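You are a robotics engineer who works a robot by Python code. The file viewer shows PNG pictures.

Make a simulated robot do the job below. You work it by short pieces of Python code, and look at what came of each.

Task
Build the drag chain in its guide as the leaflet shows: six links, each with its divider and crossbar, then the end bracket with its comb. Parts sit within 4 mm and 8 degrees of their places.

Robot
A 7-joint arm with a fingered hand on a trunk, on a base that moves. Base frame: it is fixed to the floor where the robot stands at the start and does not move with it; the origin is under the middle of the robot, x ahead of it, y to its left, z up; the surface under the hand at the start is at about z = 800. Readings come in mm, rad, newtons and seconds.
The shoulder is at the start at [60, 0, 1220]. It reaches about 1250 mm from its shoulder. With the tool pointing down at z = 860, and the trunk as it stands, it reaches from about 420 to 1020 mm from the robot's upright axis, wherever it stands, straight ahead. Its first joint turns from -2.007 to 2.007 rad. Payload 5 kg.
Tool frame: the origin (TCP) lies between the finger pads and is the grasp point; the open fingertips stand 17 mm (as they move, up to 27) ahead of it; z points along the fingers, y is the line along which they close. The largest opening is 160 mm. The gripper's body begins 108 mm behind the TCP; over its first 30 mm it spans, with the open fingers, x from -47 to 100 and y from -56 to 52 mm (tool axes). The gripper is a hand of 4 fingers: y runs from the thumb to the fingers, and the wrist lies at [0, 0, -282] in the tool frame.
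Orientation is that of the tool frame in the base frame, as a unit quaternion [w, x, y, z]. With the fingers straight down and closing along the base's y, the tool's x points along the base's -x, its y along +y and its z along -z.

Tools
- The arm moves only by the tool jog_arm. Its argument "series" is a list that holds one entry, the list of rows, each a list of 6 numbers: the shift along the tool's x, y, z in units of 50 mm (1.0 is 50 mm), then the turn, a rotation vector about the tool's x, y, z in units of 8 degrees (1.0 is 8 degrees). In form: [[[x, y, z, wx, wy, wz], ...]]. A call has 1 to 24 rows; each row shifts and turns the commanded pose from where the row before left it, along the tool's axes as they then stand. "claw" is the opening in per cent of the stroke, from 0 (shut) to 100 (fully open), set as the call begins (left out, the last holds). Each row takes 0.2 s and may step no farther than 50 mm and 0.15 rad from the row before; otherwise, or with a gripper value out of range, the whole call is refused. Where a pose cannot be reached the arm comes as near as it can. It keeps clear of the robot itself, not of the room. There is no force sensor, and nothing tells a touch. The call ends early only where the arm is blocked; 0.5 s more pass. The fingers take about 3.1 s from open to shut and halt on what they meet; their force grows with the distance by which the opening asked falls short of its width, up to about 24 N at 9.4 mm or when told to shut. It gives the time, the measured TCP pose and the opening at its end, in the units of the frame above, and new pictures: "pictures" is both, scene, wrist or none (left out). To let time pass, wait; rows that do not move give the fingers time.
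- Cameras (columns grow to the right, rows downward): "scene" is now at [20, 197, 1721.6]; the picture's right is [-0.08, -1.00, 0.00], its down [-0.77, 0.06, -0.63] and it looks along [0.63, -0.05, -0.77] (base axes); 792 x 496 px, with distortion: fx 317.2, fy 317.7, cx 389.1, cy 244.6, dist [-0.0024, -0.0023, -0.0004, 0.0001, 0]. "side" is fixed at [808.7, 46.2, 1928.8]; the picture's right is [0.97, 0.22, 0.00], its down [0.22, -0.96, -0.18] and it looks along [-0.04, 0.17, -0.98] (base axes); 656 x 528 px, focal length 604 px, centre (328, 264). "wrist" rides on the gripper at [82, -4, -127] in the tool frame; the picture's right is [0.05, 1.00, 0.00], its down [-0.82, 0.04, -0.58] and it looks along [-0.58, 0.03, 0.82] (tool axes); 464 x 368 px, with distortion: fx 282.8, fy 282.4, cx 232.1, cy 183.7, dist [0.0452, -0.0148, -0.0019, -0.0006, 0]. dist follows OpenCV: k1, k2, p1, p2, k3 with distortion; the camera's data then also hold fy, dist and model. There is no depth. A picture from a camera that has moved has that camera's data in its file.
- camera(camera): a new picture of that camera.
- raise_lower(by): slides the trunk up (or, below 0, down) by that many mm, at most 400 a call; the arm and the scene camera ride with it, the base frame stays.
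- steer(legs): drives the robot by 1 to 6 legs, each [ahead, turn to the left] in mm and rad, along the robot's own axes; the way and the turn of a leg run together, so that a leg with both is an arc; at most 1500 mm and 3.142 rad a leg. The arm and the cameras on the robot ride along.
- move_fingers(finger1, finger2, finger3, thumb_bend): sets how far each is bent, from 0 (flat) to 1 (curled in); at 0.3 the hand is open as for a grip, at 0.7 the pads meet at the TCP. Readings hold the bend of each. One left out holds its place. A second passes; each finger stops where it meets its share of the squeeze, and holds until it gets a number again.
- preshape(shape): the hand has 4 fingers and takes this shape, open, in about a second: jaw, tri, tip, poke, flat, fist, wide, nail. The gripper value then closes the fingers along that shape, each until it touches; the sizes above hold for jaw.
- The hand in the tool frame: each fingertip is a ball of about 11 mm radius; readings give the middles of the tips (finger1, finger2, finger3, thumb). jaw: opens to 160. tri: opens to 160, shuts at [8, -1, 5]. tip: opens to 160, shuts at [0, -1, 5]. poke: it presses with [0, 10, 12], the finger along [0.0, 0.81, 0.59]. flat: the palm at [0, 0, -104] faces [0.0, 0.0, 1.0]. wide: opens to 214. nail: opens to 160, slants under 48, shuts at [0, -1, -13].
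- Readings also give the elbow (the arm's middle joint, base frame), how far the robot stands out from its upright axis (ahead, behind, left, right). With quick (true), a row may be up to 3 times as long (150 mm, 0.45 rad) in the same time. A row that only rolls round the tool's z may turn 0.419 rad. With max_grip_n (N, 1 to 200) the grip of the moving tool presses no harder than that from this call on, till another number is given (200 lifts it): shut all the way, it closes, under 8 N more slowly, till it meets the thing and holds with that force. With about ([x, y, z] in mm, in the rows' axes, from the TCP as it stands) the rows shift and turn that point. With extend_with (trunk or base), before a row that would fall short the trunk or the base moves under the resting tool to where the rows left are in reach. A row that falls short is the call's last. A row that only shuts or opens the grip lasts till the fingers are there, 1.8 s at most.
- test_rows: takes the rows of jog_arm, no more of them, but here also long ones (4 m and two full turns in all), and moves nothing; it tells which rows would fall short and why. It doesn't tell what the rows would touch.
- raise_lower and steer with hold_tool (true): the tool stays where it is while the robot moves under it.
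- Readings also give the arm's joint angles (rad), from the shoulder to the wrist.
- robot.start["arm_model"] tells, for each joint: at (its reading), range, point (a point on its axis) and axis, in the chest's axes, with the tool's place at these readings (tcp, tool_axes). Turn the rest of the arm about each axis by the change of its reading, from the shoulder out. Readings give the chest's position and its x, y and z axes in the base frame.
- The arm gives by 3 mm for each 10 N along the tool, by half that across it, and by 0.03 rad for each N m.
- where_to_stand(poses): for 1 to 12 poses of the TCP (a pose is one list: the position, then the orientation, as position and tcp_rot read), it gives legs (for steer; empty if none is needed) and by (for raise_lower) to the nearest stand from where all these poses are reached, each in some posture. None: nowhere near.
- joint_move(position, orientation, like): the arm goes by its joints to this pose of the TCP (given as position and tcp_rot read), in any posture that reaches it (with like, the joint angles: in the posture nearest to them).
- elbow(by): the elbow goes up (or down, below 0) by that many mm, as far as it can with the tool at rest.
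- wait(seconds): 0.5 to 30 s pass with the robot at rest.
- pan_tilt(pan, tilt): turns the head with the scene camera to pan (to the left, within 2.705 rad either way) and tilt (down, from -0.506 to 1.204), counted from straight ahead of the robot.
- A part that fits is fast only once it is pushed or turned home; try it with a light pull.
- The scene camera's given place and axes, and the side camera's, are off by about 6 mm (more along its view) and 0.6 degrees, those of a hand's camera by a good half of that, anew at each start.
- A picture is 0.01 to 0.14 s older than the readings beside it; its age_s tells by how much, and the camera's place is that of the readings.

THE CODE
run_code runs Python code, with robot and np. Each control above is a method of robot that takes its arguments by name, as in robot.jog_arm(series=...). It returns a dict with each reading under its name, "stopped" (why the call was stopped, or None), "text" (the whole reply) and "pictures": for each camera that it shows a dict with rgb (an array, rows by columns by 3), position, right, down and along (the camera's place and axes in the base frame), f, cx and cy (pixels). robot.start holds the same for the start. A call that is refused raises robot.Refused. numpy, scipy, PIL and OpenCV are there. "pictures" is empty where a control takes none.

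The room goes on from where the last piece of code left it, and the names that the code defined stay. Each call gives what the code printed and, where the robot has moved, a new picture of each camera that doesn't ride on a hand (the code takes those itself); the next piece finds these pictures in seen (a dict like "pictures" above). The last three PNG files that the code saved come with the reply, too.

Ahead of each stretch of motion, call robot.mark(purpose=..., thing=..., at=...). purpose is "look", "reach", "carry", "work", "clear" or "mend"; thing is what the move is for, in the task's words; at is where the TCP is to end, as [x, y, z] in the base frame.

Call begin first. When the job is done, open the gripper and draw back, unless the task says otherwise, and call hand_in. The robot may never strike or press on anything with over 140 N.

Request:
begin()

```text
The code runs in /workdir/runs/start0.
time: 0.0
position: [503.8, 392.9, 1105.0]
tcp_rot: [0.0, 0.001, 1.0, 0.0]
finger_gap: 160.1
shape: jaw
bend: [0.3, 0.3, 0.3, 0.3]
fingertips: [[30.5, 89.7, 6.5], [0.3, 90.1, 6.7], [-29.5, 90.0, 7.4], [0.9, -91.8, 3.8]]
joint angles: [-0.382, 0.407, 0.419, 1.937, -0.216, 0.841, -0.654]
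elbow: [270.4, 102.7, 1663.0]
trunk travel left (down, up): [-575.0, 415.0]
robot x, y, heading: [-1.4, -1.1, 0.003]
stands out: [570.0, 310.0, 495.0, 350.0]
chest position: [-0.1, 0.6, 1220.6]
chest axes: [[1.0, 0.0, -0.0001], [0.0, 1.0, -0.0002], [0.0001, 0.0002, 1.0]]
head pan, tilt: [-0.082, 0.883]
at 0 s; pictures: scene, side
```

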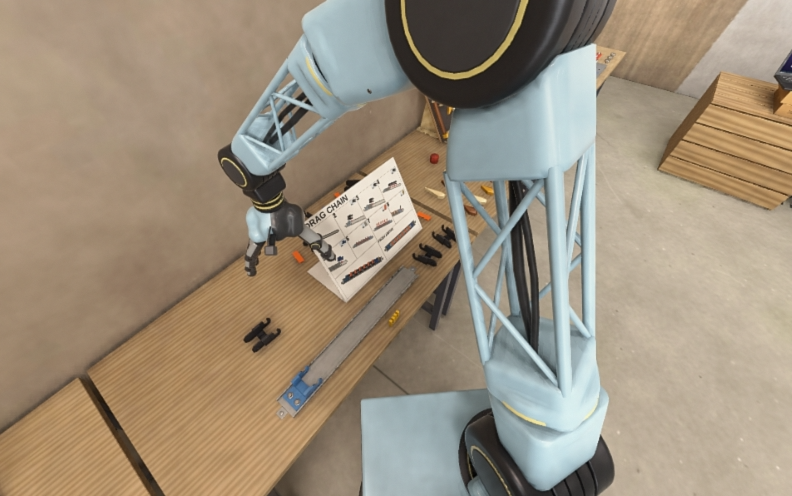

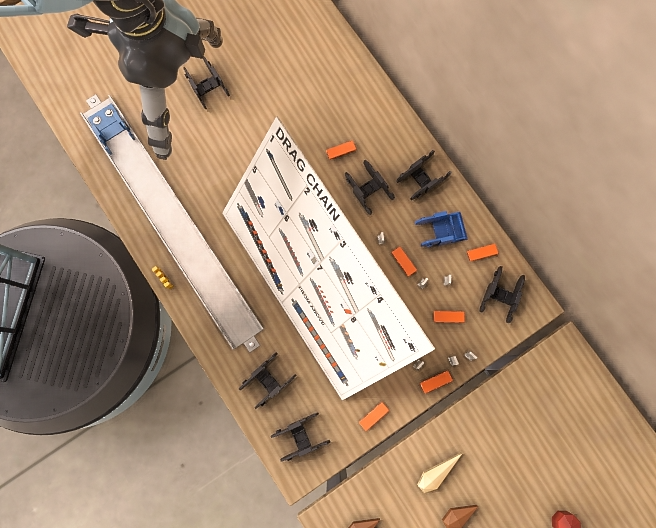

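```python
from PIL import Image
import cv2, json
print(robot.start.keys())
for k,v in robot.start.items():
    if k not in('pictures','text'): print(k, v)
for k,p in robot.start['pictures'].items():
    print(k,{a:b for a,b in p.items() if a!='rgb'})
def crop(p,box,s,name):
    im=Image.fromarray(p['rgb']).crop(box)
    im=im.resize((int(im.width*s),int(im.height*s)),Image.LANCZOS); im.save(name)
crop(robot.start['pictures']['scene'],(230,140,480,430),4,'a.png')
crop(robot.start['pictures']['side'],(210,100,450,410),4,'b.png')
w=robot.camera(camera='wrist')
print(w.keys())
Image.fromarray(w['pictures']['wrist']['rgb']).resize((928,736),Image.LANCZOS).save('c.png')
```

```text
dict_keys(['stopped', 'text', 'time', 'position', 'tcp_rot', 'finger_gap', 'shape', 'bend', 'fingertips', 'joint angles', 'elbow', 'trunk travel left (down, up)', 'robot x, y, heading', 'stands out', 'chest position', 'chest axes', 'head pan, tilt', 'pictures', 'arm_model'])
stopped None
time 0.0
position [503.8, 392.9, 1105.0]
tcp_rot [0.0, 0.001, 1.0, 0.0]
finger_gap 160.1
shape jaw
bend [0.3, 0.3, 0.3, 0.3]
fingertips [[30.5, 89.7, 6.5], [0.3, 90.1, 6.7], [-29.5, 90.0, 7.4], [0.9, -91.8, 3.8]]
joint angles [-0.382, 0.407, 0.419, 1.937, -0.216, 0.841, -0.654]
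elbow [270.4, 102.7, 1663.0]
trunk travel left (down, up) [-575.0, 415.0]
robot x, y, heading [-1.4, -1.1, 0.003]
stands out [570.0, 310.0, 495.0, 350.0]
chest position [-0.1, 0.6, 1220.6]
chest axes [[1.0, 0.0, -0.0001], [0.0, 1.0, -0.0002], [0.0001, 0.0002, 1.0]]
head pan, tilt [-0.082, 0.883]
arm_model {'at': [-0.3831, 0.40614, 0.41818, 1.93784, -0.21694, 0.84107, -0.65415], 'range': [[-1.95477, 1.95477], [-0.31416, 2.70526], [-2.56563, 2.56563], [0.03491, 2.56563], [-2.86234, 2.86234], [-2.00713, 2.00713], [-3.00197, 3.00197]], 'point': [[59.9, -0.2, -99.9], [59.9, -0.2, 0.1], [114.8, 21.8, 137.7], [269.9, 103.2, 443.1], [361.3, 207.1, 376.3], [503.4, 392.4, 167.5], [503.4, 392.4, 97.5]], 'axis': [[0.0001, 0.0002, -1.0], [-0.3738, 0.9275, 0.0002], [0.3663, 0.1475, 0.9187], [-0.6876, 0.7081, 0.1605], [0.4537, 0.5916, -0.6665], [-0.7935, 0.6086, 0.0], [0.0001, 0.0002, -1.0]], 'slides': [False, False, False, False, False, False, False], 'tcp': [503.4, 392.5, -114.3], 'tool_axes': [[-1.0, 0.0001, -0.0001], [0.0001, 1.0, 0.0002], [0.0001, 0.0002, -1.0]]}
scene {'position': array([  20. ,  197. , 1721.6]), 'right': array([-8.250e-02, -9.966e-01,  2.000e-04]), 'down': array([-0.7703,  0.0637, -0.6345]), 'along': array([ 0.6323, -0.0525, -0.7729]), 'f': 317.2, 'cx': 389.1, 'cy': 244.6, 'fy': 317.7, 'dist': array([-0.0024, -0.0023, -0.0004,  0.0001,  0.    ]), 'model': 'radial', 'age_s': 0.038}
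wrist {'position': array([ 422.1,  387.2, 1232.9]), 'right': array([-0.0524,  0.9987,  0.001 ]), 'down': array([0.8159, 0.0423, 0.5765]), 'along': array([ 0.5758,  0.031 , -0.817 ]), 'f': 282.8, 'cx': 232.1, 'cy': 183.7, 'fy': 282.4, 'dist': array([ 0.0452, -0.0148, -0.0019, -0.0006,  0.    ]), 'model': 'radial', 'age_s': 0.046}
side {'position': array([ 808.7,   46.2, 1928.8]), 'right': array([0.9745, 0.2245, 0.    ]), 'down': array([ 0.221 , -0.9591, -0.177 ]), 'along': array([-0.0397,  0.1725, -0.9842]), 'f': 603.8, 'cx': 328.0, 'cy': 264.0, 'age_s': 0.041}
dict_keys(['stopped', 'text', 'taken', 'pictures'])
at 0 s; pictures: a.png, b.png, c.png
```

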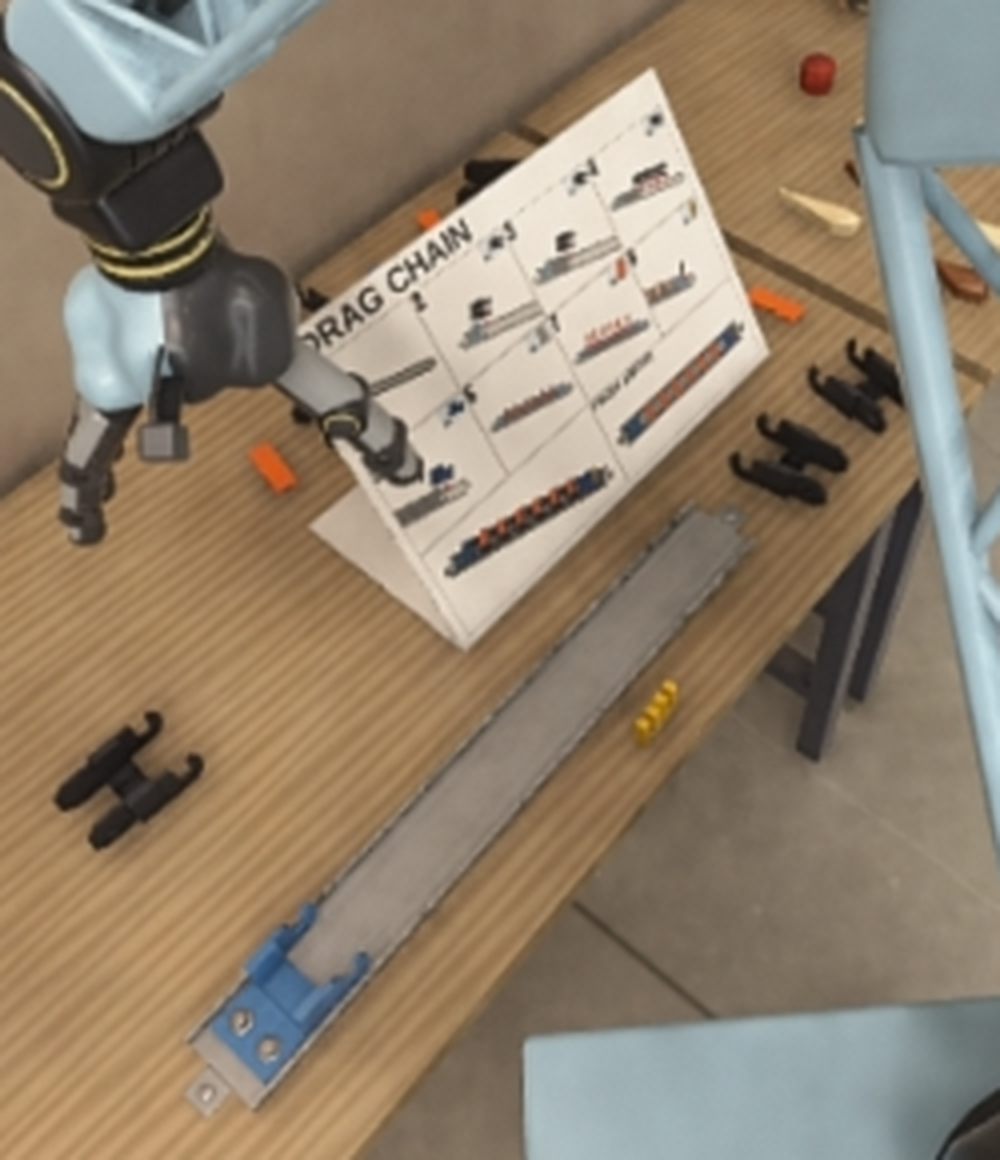

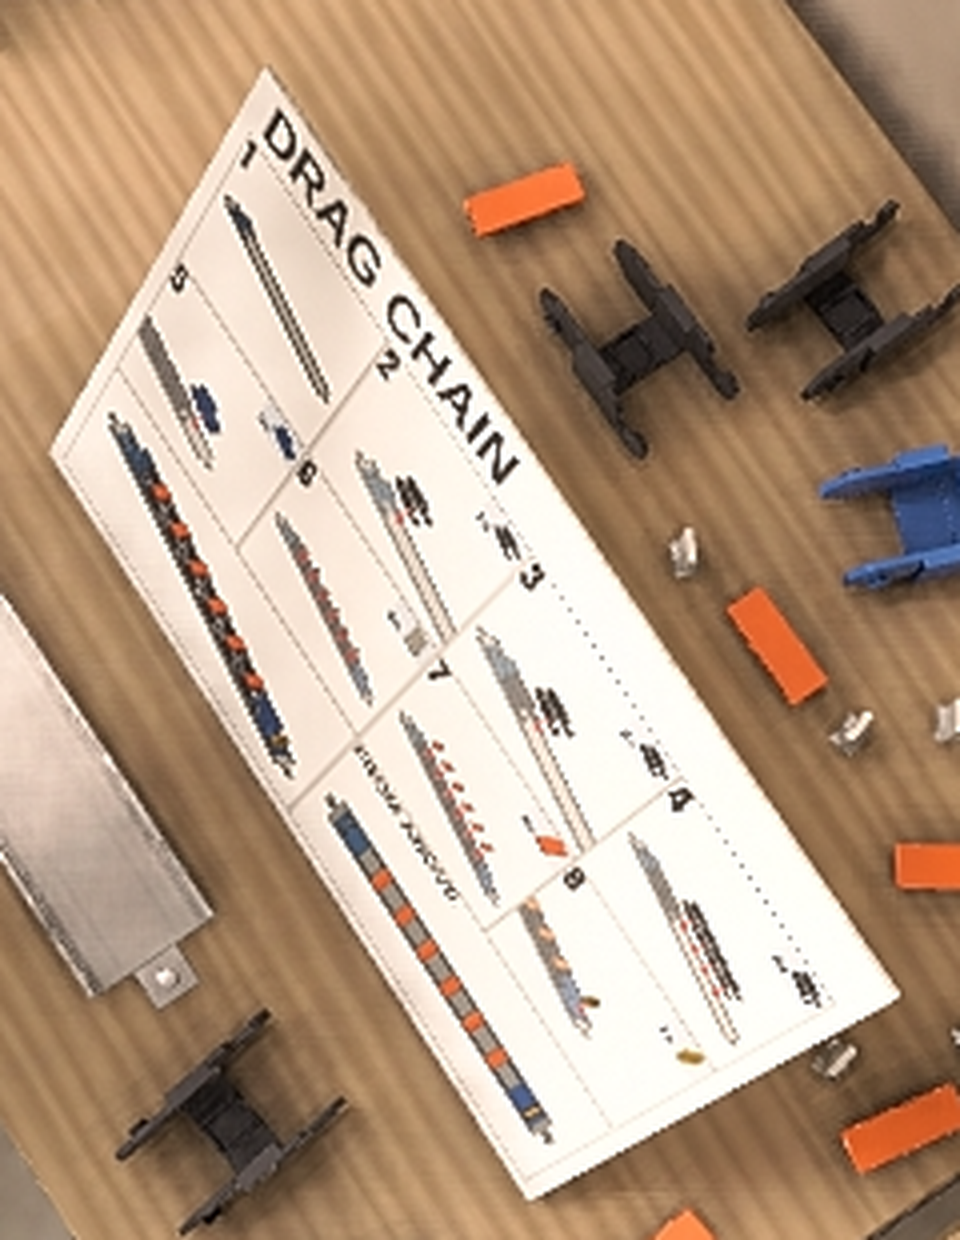

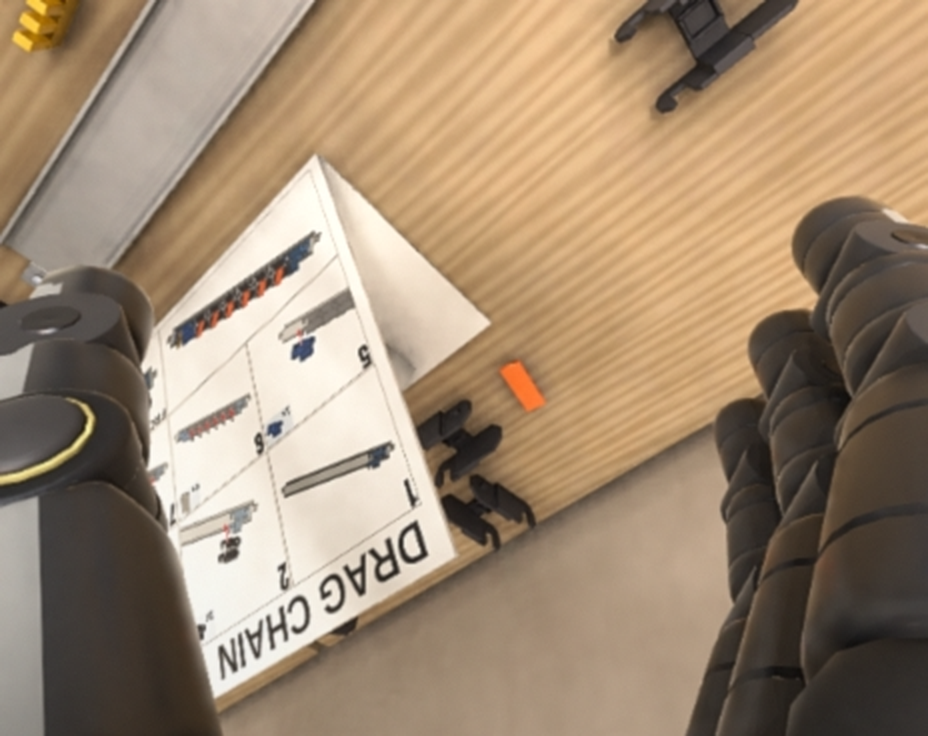

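```python
from scipy.spatial.transform import Rotation as Rot
np.set_printoptions(precision=2,suppress=True,linewidth=150)
def K(p): return np.array([[p['f'],0,p['cx']],[0,p.get('fy',p['f']),p['cy']],[0,0,1.]])
def D(p): return np.array(p.get('dist',np.zeros(5)),float)
def Rc(p): return np.array([p['right'],p['down'],p['along']],float)
def proj(p,X):
    X=np.atleast_2d(np.array(X,float)); c=(X-p['position'])@Rc(p).T
    uv,_=cv2.projectPoints(c.reshape(-1,1,3),np.zeros(3),np.zeros(3),K(p),D(p)); return uv.reshape(-1,2)
def ray(p,uv):
    uv=np.atleast_2d(np.array(uv,float)); n=cv2.undistortPoints(uv.reshape(-1,1,2),K(p),D(p)).reshape(-1,2)
    d=np.c_[n,np.ones(len(n))]@Rc(p); return d/np.linalg.norm(d,axis=1)[:,None]
def onz(p,uv,z):
    d=ray(p,uv); t=(z-p['position'][2])/d[:,2]; return p['position']+d*t[:,None]
def tri(obs):
    A=np.zeros((3,3));b=np.zeros(3)
    for p,uv in obs:
        d=ray(p,uv)[0];M=np.eye(3)-np.outer(d,d);A+=M;b+=M@p['position']
    X=np.linalg.solve(A,b); return X,[float(np.linalg.norm(proj(p,X)[0]-uv)) for p,uv in obs]
def planeview(p,o,ex,ey,w,h,s):
    # image whose top-left is o, right ex, down ey ; s px per mm
    o,ex,ey=map(lambda a:np.array(a,float),(o,ex,ey))
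    u,v=np.meshgrid(np.arange(int(w*s))/s,np.arange(int(h*s))/s)
    X=o+u[...,None]*ex+v[...,None]*ey
    c=(X-p['position'])@Rc(p).T
    x=c[...,0]/c[...,2];y=c[...,1]/c[...,2];k1,k2,p1,p2,k3=D(p)
    r2=x*x+y*y;f=1+k1*r2+k2*r2*r2+k3*r2**3
    xd=x*f+2*p1*x*y+p2*(r2+2*x*x);yd=y*f+p1*(r2+2*y*y)+2*p2*x*y
    mu=(p['f']*xd+p['cx']).astype(np.float32);mv=(p.get('fy',p['f'])*yd+p['cy']).astype(np.float32)
    bad=(c[...,2]<=1)|(r2>3); mu[bad]=-10
    return cv2.remap(p['rgb'],mu,mv,cv2.INTER_CUBIC)
S0=robot.start['pictures']['side'];C0=robot.start['pictures']['scene'];W0=robot.start['pictures']['wrist']
print(tri([(S0,(94.5,101.5)),(C0,(230+207/4,140+1093/4))]))
print(tri([(S0,(251.5,344)),(C0,(230+732/4,140+514/4))]))
print('leaflet corners')
print(tri([(S0,(210+52/4,100+454/4)),(C0,(230+466/4,140+650/4)),(W0,(318/2,155/2))]))
print(tri([(S0,(210+532/4,100+1198/4)),(C0,(230+768/4,140+354/4))]))
print(tri([(S0,(210+900/4,100+995/4)),(C0,(230+653/4,140+68/4))]))
print(tri([(S0,(210+268/4,100+66/4)),(W0,(456/2,555/2))]))
crop(S0,(310,130,550,440),4,'a.png')
crop(S0,(60,50,350,480),3,'b.png')
```

```text
(array([230.02, 464.46, 790.31]), [0.18801349353486657, 0.10781243527801022])
(array([658.19,  62.2 , 800.63]), [1.668195642173687, 0.8704520781018668])
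leaflet corners
(array([541.85, 291.62, 803.17]), [1.904529149350931, 0.7383226058953074, 3.187670411805419])
(array([845.67,   2.09, 799.45]), [1.7694251681921882, 0.8134111038353807])
(array([ 948.56,  109.16, 1064.21]), [2.5534758233476036, 1.0422571626836434])
(array([ 647.23,  397.98, 1067.88]), [1.9239619769839034, 3.138053371665565])
at 0 s; pictures: a.png, b.png
```

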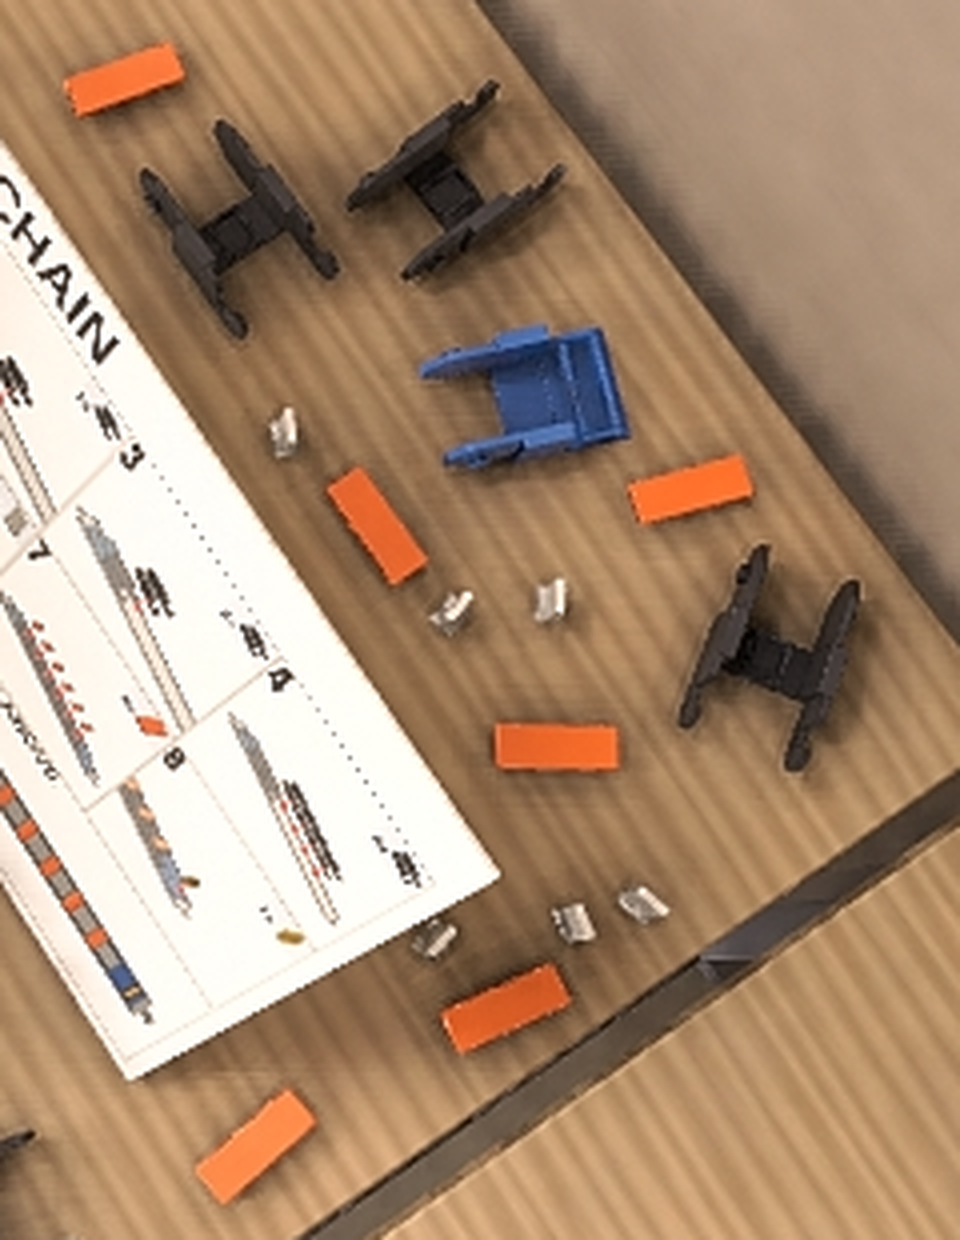

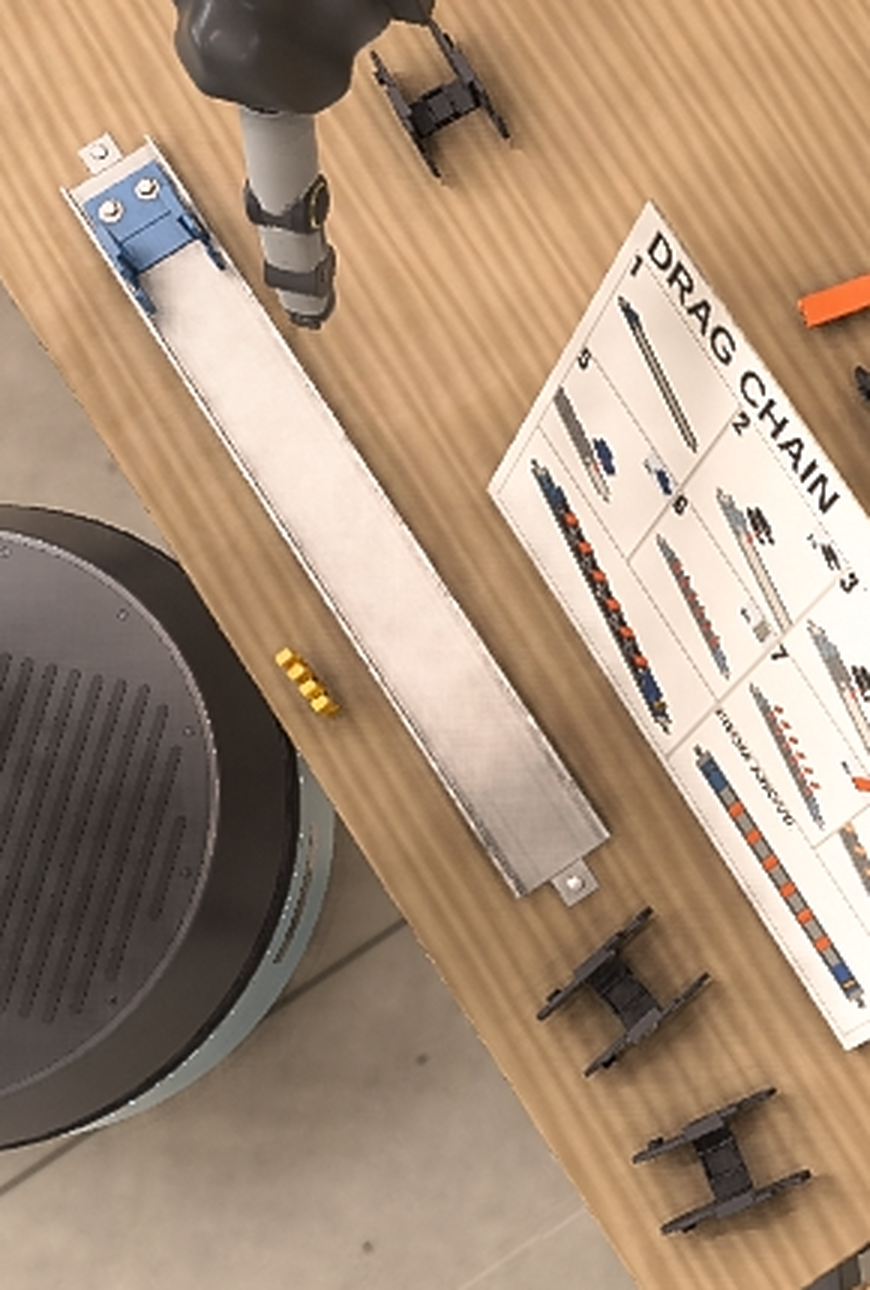

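```python
def rect_leaf(p,pts,s=3,name=None):
    # pts: TL,TR,BR,BL
    W,H=420*s,300*s
    Hm=cv2.getPerspectiveTransform(np.float32(pts),np.float32([[0,0],[W,0],[W,H],[0,H]]))
    return cv2.warpPerspective(p['rgb'],Hm,(W,H),flags=cv2.INTER_CUBIC)
a=rect_leaf(S0,[(210+268/4,100+66/4),(210+900/4,100+995/4),(210+532/4,100+1198/4),(210+52/4,100+454/4)])
Image.fromarray(a).save('a.png')
ang=np.arctan2(62.2-464.5,658.2-230)
U=np.array([np.cos(ang),np.sin(ang),0]);V=np.array([-np.sin(ang),np.cos(ang),0]);Z=np.array([0,0,1.])
O=np.array([230,464.5,800.])
print(np.degrees(ang),U,V)
im=planeview(S0,O-100*U+560*V,U,-V,1100,720,1.3)
for u in range(0,1000,100):
    cv2.line(im,(int((u+100)*1.3),0),(int((u+100)*1.3),15),(255,0,0),1);cv2.putText(im,str(u),(int((u+100)*1.3),28),0,0.45,(255,0,0),1)
for v in range(-100,560,100):
    cv2.line(im,(0,int((560-v)*1.3)),(15,int((560-v)*1.3)),(255,0,0),1);cv2.putText(im,str(v),(18,int((560-v)*1.3)),0,0.45,(255,0,0),1)
Image.fromarray(im).save('b.png')
crop(W0,(270,0,430,80),7,'c.png')
```

```text
-43.21375089055814 [ 0.73 -0.68  0.  ] [0.68 0.73 0.  ]
at 0 s; pictures: a.png, b.png, c.png
```

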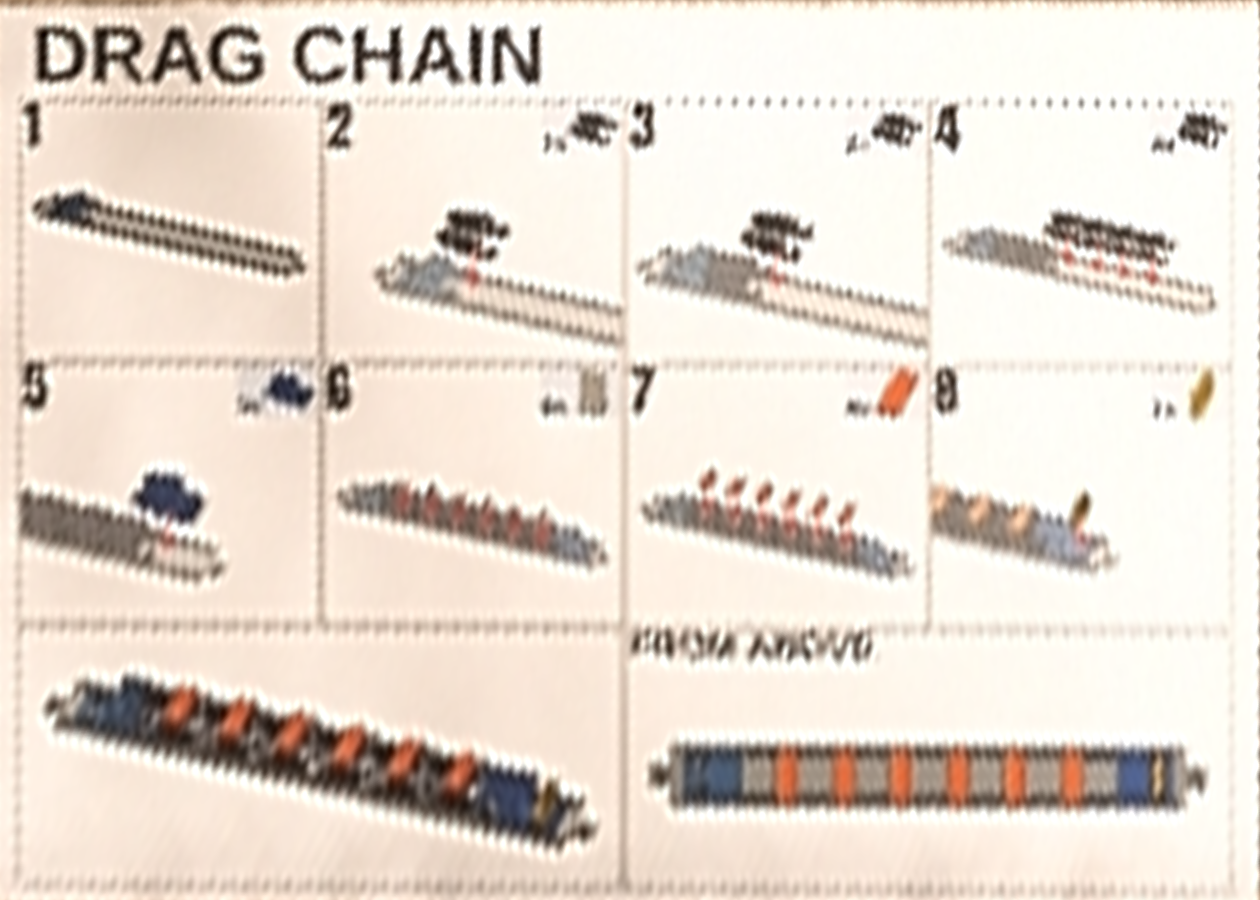

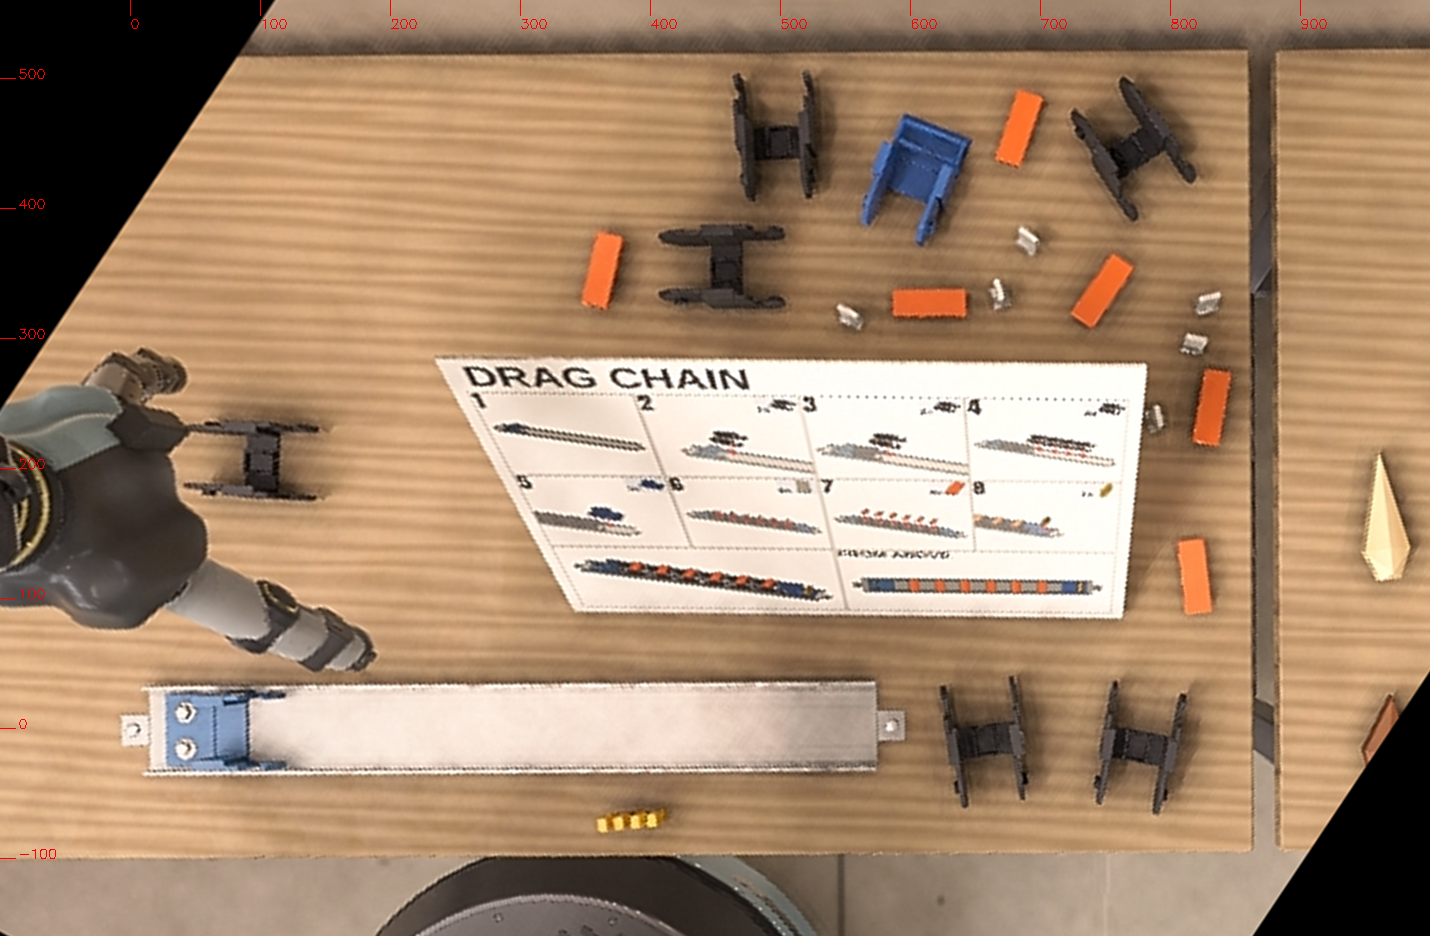

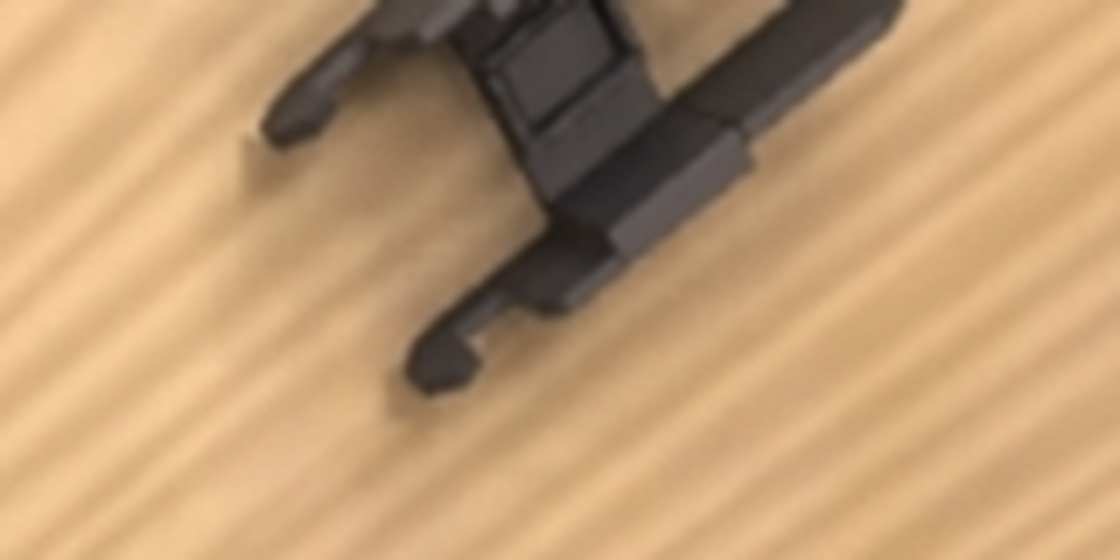

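```python
def T2B(u,v,z): return np.array([O[0],O[1],0])+u*U+v*V+z*Z
def B2T(X):
    X=np.array(X,float); d=X-np.array([O[0],O[1],0]); return np.stack([d@U,d@V,d@Z],-1)
RT=np.stack([U,V,Z],1)
def Rdown(psi,lean=None):
    a=np.radians(psi); x=np.cos(a)*U+np.sin(a)*V; z=-Z; y=np.cross(z,x); R=np.stack([x,y,z],1)
    if lean is not None: R=Rot.from_rotvec(RT@np.radians(lean)).as_matrix()@R
    return R
def q2R(q): return Rot.from_quat([q[1],q[2],q[3],q[0]]).as_matrix()
def R2q(R): q=Rot.from_matrix(R).as_quat(); return [float(q[3]),float(q[0]),float(q[1]),float(q[2])]
def P(u,v,z,psi): return [float(a) for a in T2B(u,v,z)]+R2q(Rdown(psi))
poses=[P(100,205,830,180),P(135,0,830,180),P(530,0,830,180),P(778,-13,830,265),P(497,455,830,270),P(770,445,830,125),P(683,460,815,260),P(385,-72,820,270),P(770,445,1130,125),P(830,325,820,200),P(520,0,1000,180)]
r=robot.where_to_stand(poses=poses); print(r['text'])
r=robot.test_rows(series=[[[0,0,2,0,0,0],[0,0,0,0,0,-3]]]); print(r)
print(B2T([0,0,0]),B2T(robot.start['position']))
print(robot.start['text'])
print([m for m in dir(robot) if not m.startswith('_')])
```

```text
legs: [[0.0, -0.541], [437.3, 0.0], [0.0, 0.541]]
by: 0.0
{'stopped': None, 'text': 'every row is in reach\nfingertips at the last pose, as now bent (base frame): [[440.0, 463.0, 999.0], [467.0, 475.0, 999.0], [494.0, 487.0, 999.0], [541.0, 309.0, 1002.0]]', 'every row is in reach': '', 'fingertips at the last pose, as now bent (base frame)': [[440.0, 463.0, 999.0], [467.0, 475.0, 999.0], [494.0, 487.0, 999.0], [541.0, 309.0, 1002.0]], 'pictures': {}}
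[ 150.43 -496.02    0.  ] [ 248.57  135.29 1105.  ]
time: 0.0
position: [503.8, 392.9, 1105.0]
tcp_rot: [0.0, 0.001, 1.0, 0.0]
finger_gap: 160.1
shape: jaw
bend: [0.3, 0.3, 0.3, 0.3]
fingertips: [[30.5, 89.7, 6.5], [0.3, 90.1, 6.7], [-29.5, 90.0, 7.4], [0.9, -91.8, 3.8]]
joint angles: [-0.382, 0.407, 0.419, 1.937, -0.216, 0.841, -0.654]
elbow: [270.4, 102.7, 1663.0]
trunk travel left (down, up): [-575.0, 415.0]
robot x, y, heading: [-1.4, -1.1, 0.003]
stands out: [570.0, 310.0, 495.0, 350.0]
chest position: [-0.1, 0.6, 1220.6]
chest axes: [[1.0, 0.0, -0.0001], [0.0, 1.0, -0.0002], [0.0001, 0.0002, 1.0]]
head pan, tilt: [-0.082, 0.883]
['Refused', 'start']
at 0 s; pictures: scene, side
```

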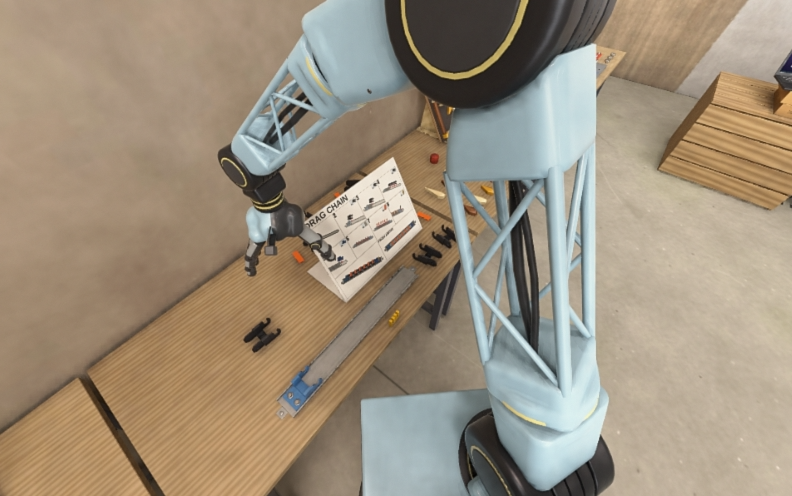

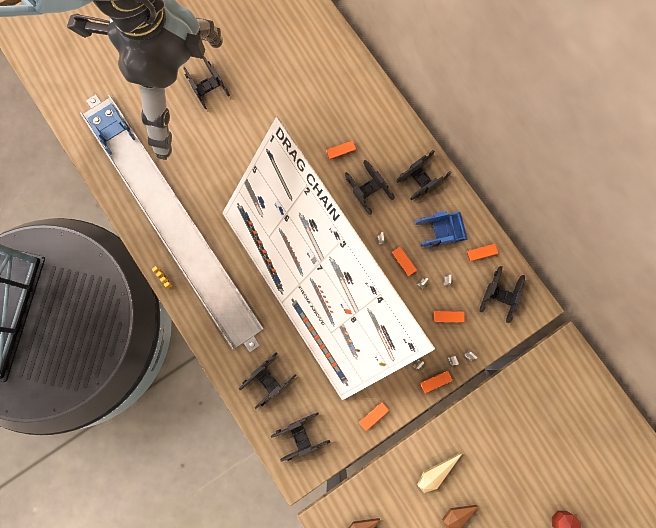

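```python
from scipy.spatial.transform import Slerp
from scipy.interpolate import CubicSpline
import pickle
st={'p':np.array([503.6,392.7,1105.6]),'R':q2R([0,0,1,0]),'r':robot.start}
LOG=[];PICS=[]
def rows_from(poses,p=None,R=None):
    p=st['p'].copy() if p is None else p; R=st['R'].copy() if R is None else R; rows=[]
    for p1,R1 in poses:
        d=R.T@(p1-p); w=Rot.from_matrix(R.T@R1).as_rotvec()
        rows.append([float(a) for a in d/50]+[float(a) for a in np.degrees(w)/8]); p,R=p1,R1
    return rows
def plan(wps,vmax=42,wmax=0.135,blend=60,ease=True,nmin=1,endv=None):
    # wps: list of (table pos, R); polyline with rounded corners, eased timing
    pts=[st['p']]+[T2B(*w[0]) for w in wps]; Rs=[st['R']]+[w[1] for w in wps]
    L=[max(np.linalg.norm(pts[i+1]-pts[i]),1e-3) for i in range(len(wps))]
    A=[np.linalg.norm(Rot.from_matrix(Rs[i].T@Rs[i+1]).as_rotvec()) for i in range(len(wps))]
    c=np.r_[0,np.cumsum([max(l/vmax,a/wmax) for l,a in zip(L,A)])]
    s=np.linspace(0,c[-1],1201); Pp=np.stack([np.interp(s,c,[p[k] for p in pts]) for k in range(3)],1)
    for i in range(1,len(pts)-1):
        b0=min(blend/L[i-1],0.5 if i>1 else 0.8)*(c[i]-c[i-1]); b1=min(blend/L[i],0.5 if i<len(pts)-2 else 0.8)*(c[i+1]-c[i])
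        a=pts[i]+(pts[i-1]-pts[i])*b0/(c[i]-c[i-1]); e=pts[i]+(pts[i+1]-pts[i])*b1/(c[i+1]-c[i])
        m=(s>=c[i]-b0)&(s<=c[i]+b1); t=((s[m]-(c[i]-b0))/(b0+b1))[:,None]
        Pp[m]=(1-t)**2*a+2*t*(1-t)*pts[i]+t*t*e
    sl=Slerp(c,Rot.from_matrix(np.array(Rs))); RR=sl(np.clip(s,0,c[-1]))
    dl=np.linalg.norm(np.diff(Pp,axis=0),axis=1); da=(RR[:-1].inv()*RR[1:]).magnitude()
    cc=np.r_[0,np.cumsum(np.maximum(np.maximum(dl/vmax,da/wmax),1e-9))]; tot=cc[-1]
    n=max(nmin,int(np.ceil(tot)))
    while True:
        w=np.ones(n)
        if ease and n>=3: w[0]=0.5; w[-1]=0.35; 
        if ease and n>=5: w[-2]=0.7
        if tot/w.sum()<=1.0001: break
        n+=1
    ss=np.interp(np.cumsum(w)/w.sum()*tot,cc,s); ss[-1]=c[-1]
    return [(np.array([np.interp(x,s,Pp[:,k]) for k in range(3)]),sl([min(x,c[-1])]).as_matrix()[0]) for x in ss]
def report(r,tag=''):
    st['r']=r; p=np.array(r['position']);R=q2R(r['tcp_rot'])
    e=RT.T@(p-st['p']); ea=np.degrees(RT.T@Rot.from_matrix(R@st['R'].T).as_rotvec())
    LOG.append(dict(tag=tag,cp=st['p'].copy(),cR=st['R'].copy(),r={k:v for k,v in r.items() if k!='pictures'}))
    print(f"[{tag}] t={r['time']} at",B2T(p),'err',e,'ang',ea,'gap',r['finger_gap'],'stopped',r['stopped'])
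def run(poses,tag='',pic=None,**kw):
    rows=rows_from(poses); assert len(rows)<=24,len(rows)
    if pic: kw['pictures']=pic
    r=robot.jog_arm(series=[rows],**kw)
    st['p'],st['R']=poses[-1][0].copy(),poses[-1][1].copy(); report(r,tag)
    if r['stopped']: print(r['text'])
    return r
def test(poses):
    r=robot.test_rows(series=[rows_from(poses)]); return r['text']
def shot(tag,cam='wrist'):
    p=robot.camera(camera=cam)['pictures'][cam]; p['tag']=tag;p['cam']=cam; p['r']={k:v for k,v in st['r'].items() if k!='pictures'}; p['cp']=st['p'].copy();p['cR']=st['R'].copy(); PICS.append(p); return p
def show(p,name,s=2.5,box=None):
    crop(p,box or (0,0,p['rgb'].shape[1],p['rgb'].shape[0]),s,name)
def mark(purpose,thing,uvz): robot.mark(purpose=purpose,thing=thing,at=[float(a) for a in T2B(*uvz)])
W0['tag']='start';W0['cam']='wrist';W0['r']={k:v for k,v in robot.start.items() if k!='pictures'};W0['cp']=st['p'].copy();W0['cR']=st['R'].copy();PICS.append(W0)
ps=plan([((104,200,930),Rdown(180))]); print(len(ps),test(ps))
mark('reach','link 1',(104,200,830))
r=run(ps,'L1 hover',claw=62)
print(r['text'])
w1=shot('L1 hover'); show(w1,'a.png')
```

```text
8 every row is in reach
fingertips at the last pose, as now bent (base frame): [[482.0, 625.0, 923.0], [504.0, 605.0, 923.0], [526.0, 584.0, 923.0], [380.0, 472.0, 926.0]]
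[L1 hover] t=2.1 at [103.27 201.44 930.8 ] err [-0.73  1.44  0.8 ] ang [ 0.15 -0.06 -0.22] gap 99.8 stopped None
time: 2.1
position: [443.2, 540.6, 930.8]
tcp_rot: [0.001, 0.37, 0.929, 0.001]
finger_gap: 99.8
shape: jaw
bend: [0.45, 0.45, 0.45, 0.45]
fingertips: [[29.7, 59.6, 5.9], [-0.4, 59.7, 5.7], [-29.4, 59.7, 6.3], [0.3, -63.0, 3.7]]
joint angles: [-0.833, 0.731, 0.161, 1.806, -0.185, 0.616, 0.291]
elbow: [299.8, 275.5, 1561.9]
joints allow a turn about the tool's z of: [3.665, -4.014]
trunk travel left (down, up): [-575.0, 415.0]
robot x, y, heading: [-1.4, -1.1, 0.003]
stands out: [537.0, 310.0, 636.0, 350.0]
chest position: [-0.2, 0.4, 1220.6]
chest axes: [[1.0, 0.0, 0.0], [0.0, 1.0, -0.0001], [0.0, 0.0001, 1.0]]
head pan, tilt: [-0.082, 0.883]
at 2 s; pictures: scene, side, a.png
```

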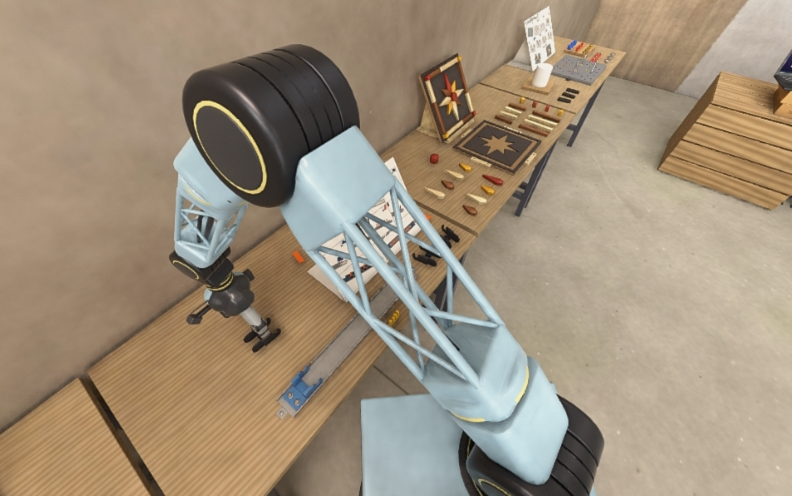

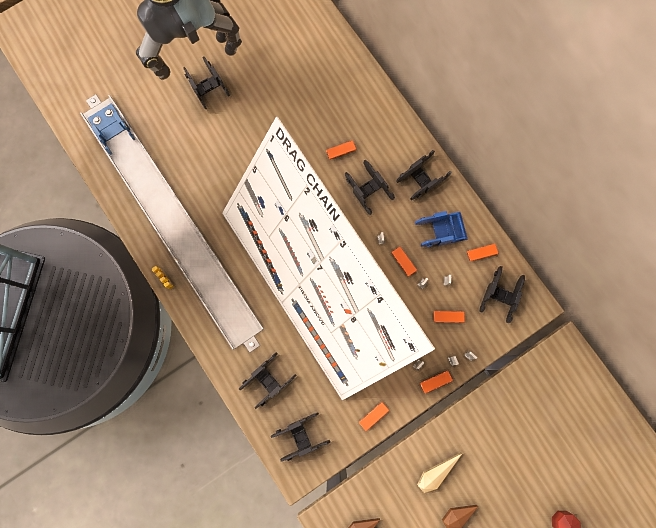

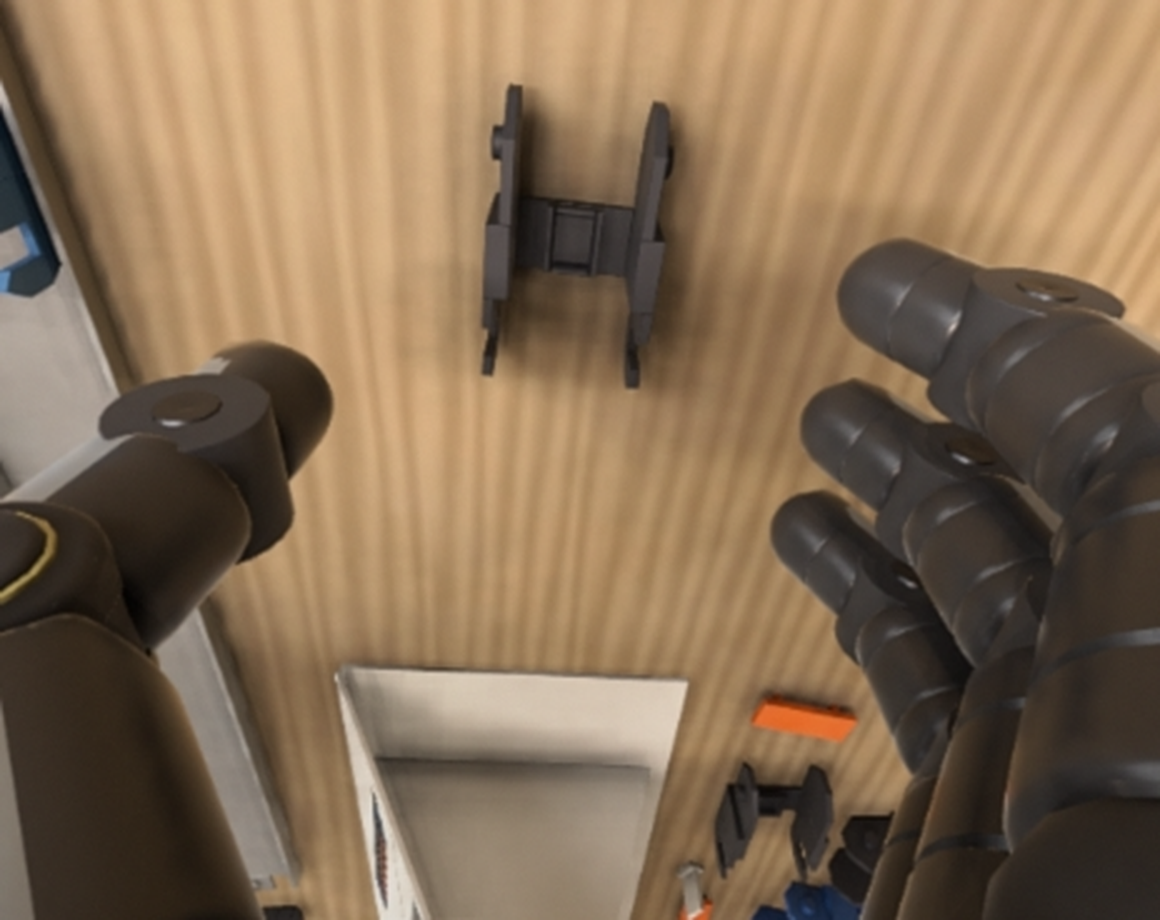

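```python
def zoom(p,box,s,name,gamma=1.0,grid=10,pts=None,lines=None):
    a=p['rgb'].astype(np.float32)/255; a=(a**gamma*255).clip(0,255).astype(np.uint8)
    x0,y0,x1,y1=box
    M=np.array([[s,0,-x0*s],[0,s,-y0*s]],np.float32)   # pixel centre (x,y)->((x-x0)*s,(y-y0)*s)
    im=cv2.warpAffine(a,M,(int((x1-x0)*s),int((y1-y0)*s)),flags=cv2.INTER_CUBIC)
    if grid:
        for x in range(int(np.ceil(x0/grid))*grid,int(x1),grid):
            cv2.line(im,(int((x-x0)*s),0),(int((x-x0)*s),8),(255,0,0),1);cv2.putText(im,str(x),(int((x-x0)*s)-10,20),0,0.38,(255,0,0),1)
        for y in range(int(np.ceil(y0/grid))*grid,int(y1),grid):
            cv2.line(im,(0,int((y-y0)*s)),(8,int((y-y0)*s)),(255,0,0),1);cv2.putText(im,str(y),(10,int((y-y0)*s)+4),0,0.38,(255,0,0),1)
    if pts is not None:
        for q in pts: cv2.circle(im,(int((q[0]-x0)*s),int((q[1]-y0)*s)),2,(0,255,0),-1)
    if lines is not None:
        for l in lines:
            a_,b_=l[0],l[1]; col=l[2] if len(l)>2 else (0,255,0)
            cv2.line(im,(int((a_[0]-x0)*s*16),int((a_[1]-y0)*s*16)),(int((b_[0]-x0)*s*16),int((b_[1]-y0)*s*16)),col,1,cv2.LINE_AA,4)
    if name: Image.fromarray(im).save(name)
    return im
zoom(w1,(175,25,290,165),8,'a.png',0.55)
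zoom(w1,(255,265,360,367),9,'b.png',0.55)
zoom(W0,(295,0,410,65),10,'c.png',0.55)
print({k:v for k,v in w1.items() if k not in('rgb','r')})
```

```text
{'position': array([ 381. ,  594.4, 1059.1]), 'right': array([0.65, 0.76, 0.  ]), 'down': array([ 0.62, -0.53,  0.58]), 'along': array([ 0.44, -0.37, -0.82]), 'f': 282.8, 'cx': 232.1, 'cy': 183.7, 'fy': 282.4, 'dist': array([ 0.05, -0.01, -0.  , -0.  ,  0.  ]), 'model': 'radial', 'age_s': 0.025, 'tag': 'L1 hover', 'cam': 'wrist', 'cp': array([442.74, 539.05, 930.  ]), 'cR': array([[-0.73,  0.68,  0.  ],
       [ 0.68,  0.73,  0.  ],
       [ 0.  ,  0.  , -1.  ]])}
at 2 s; pictures: a.png, b.png, c.png
```

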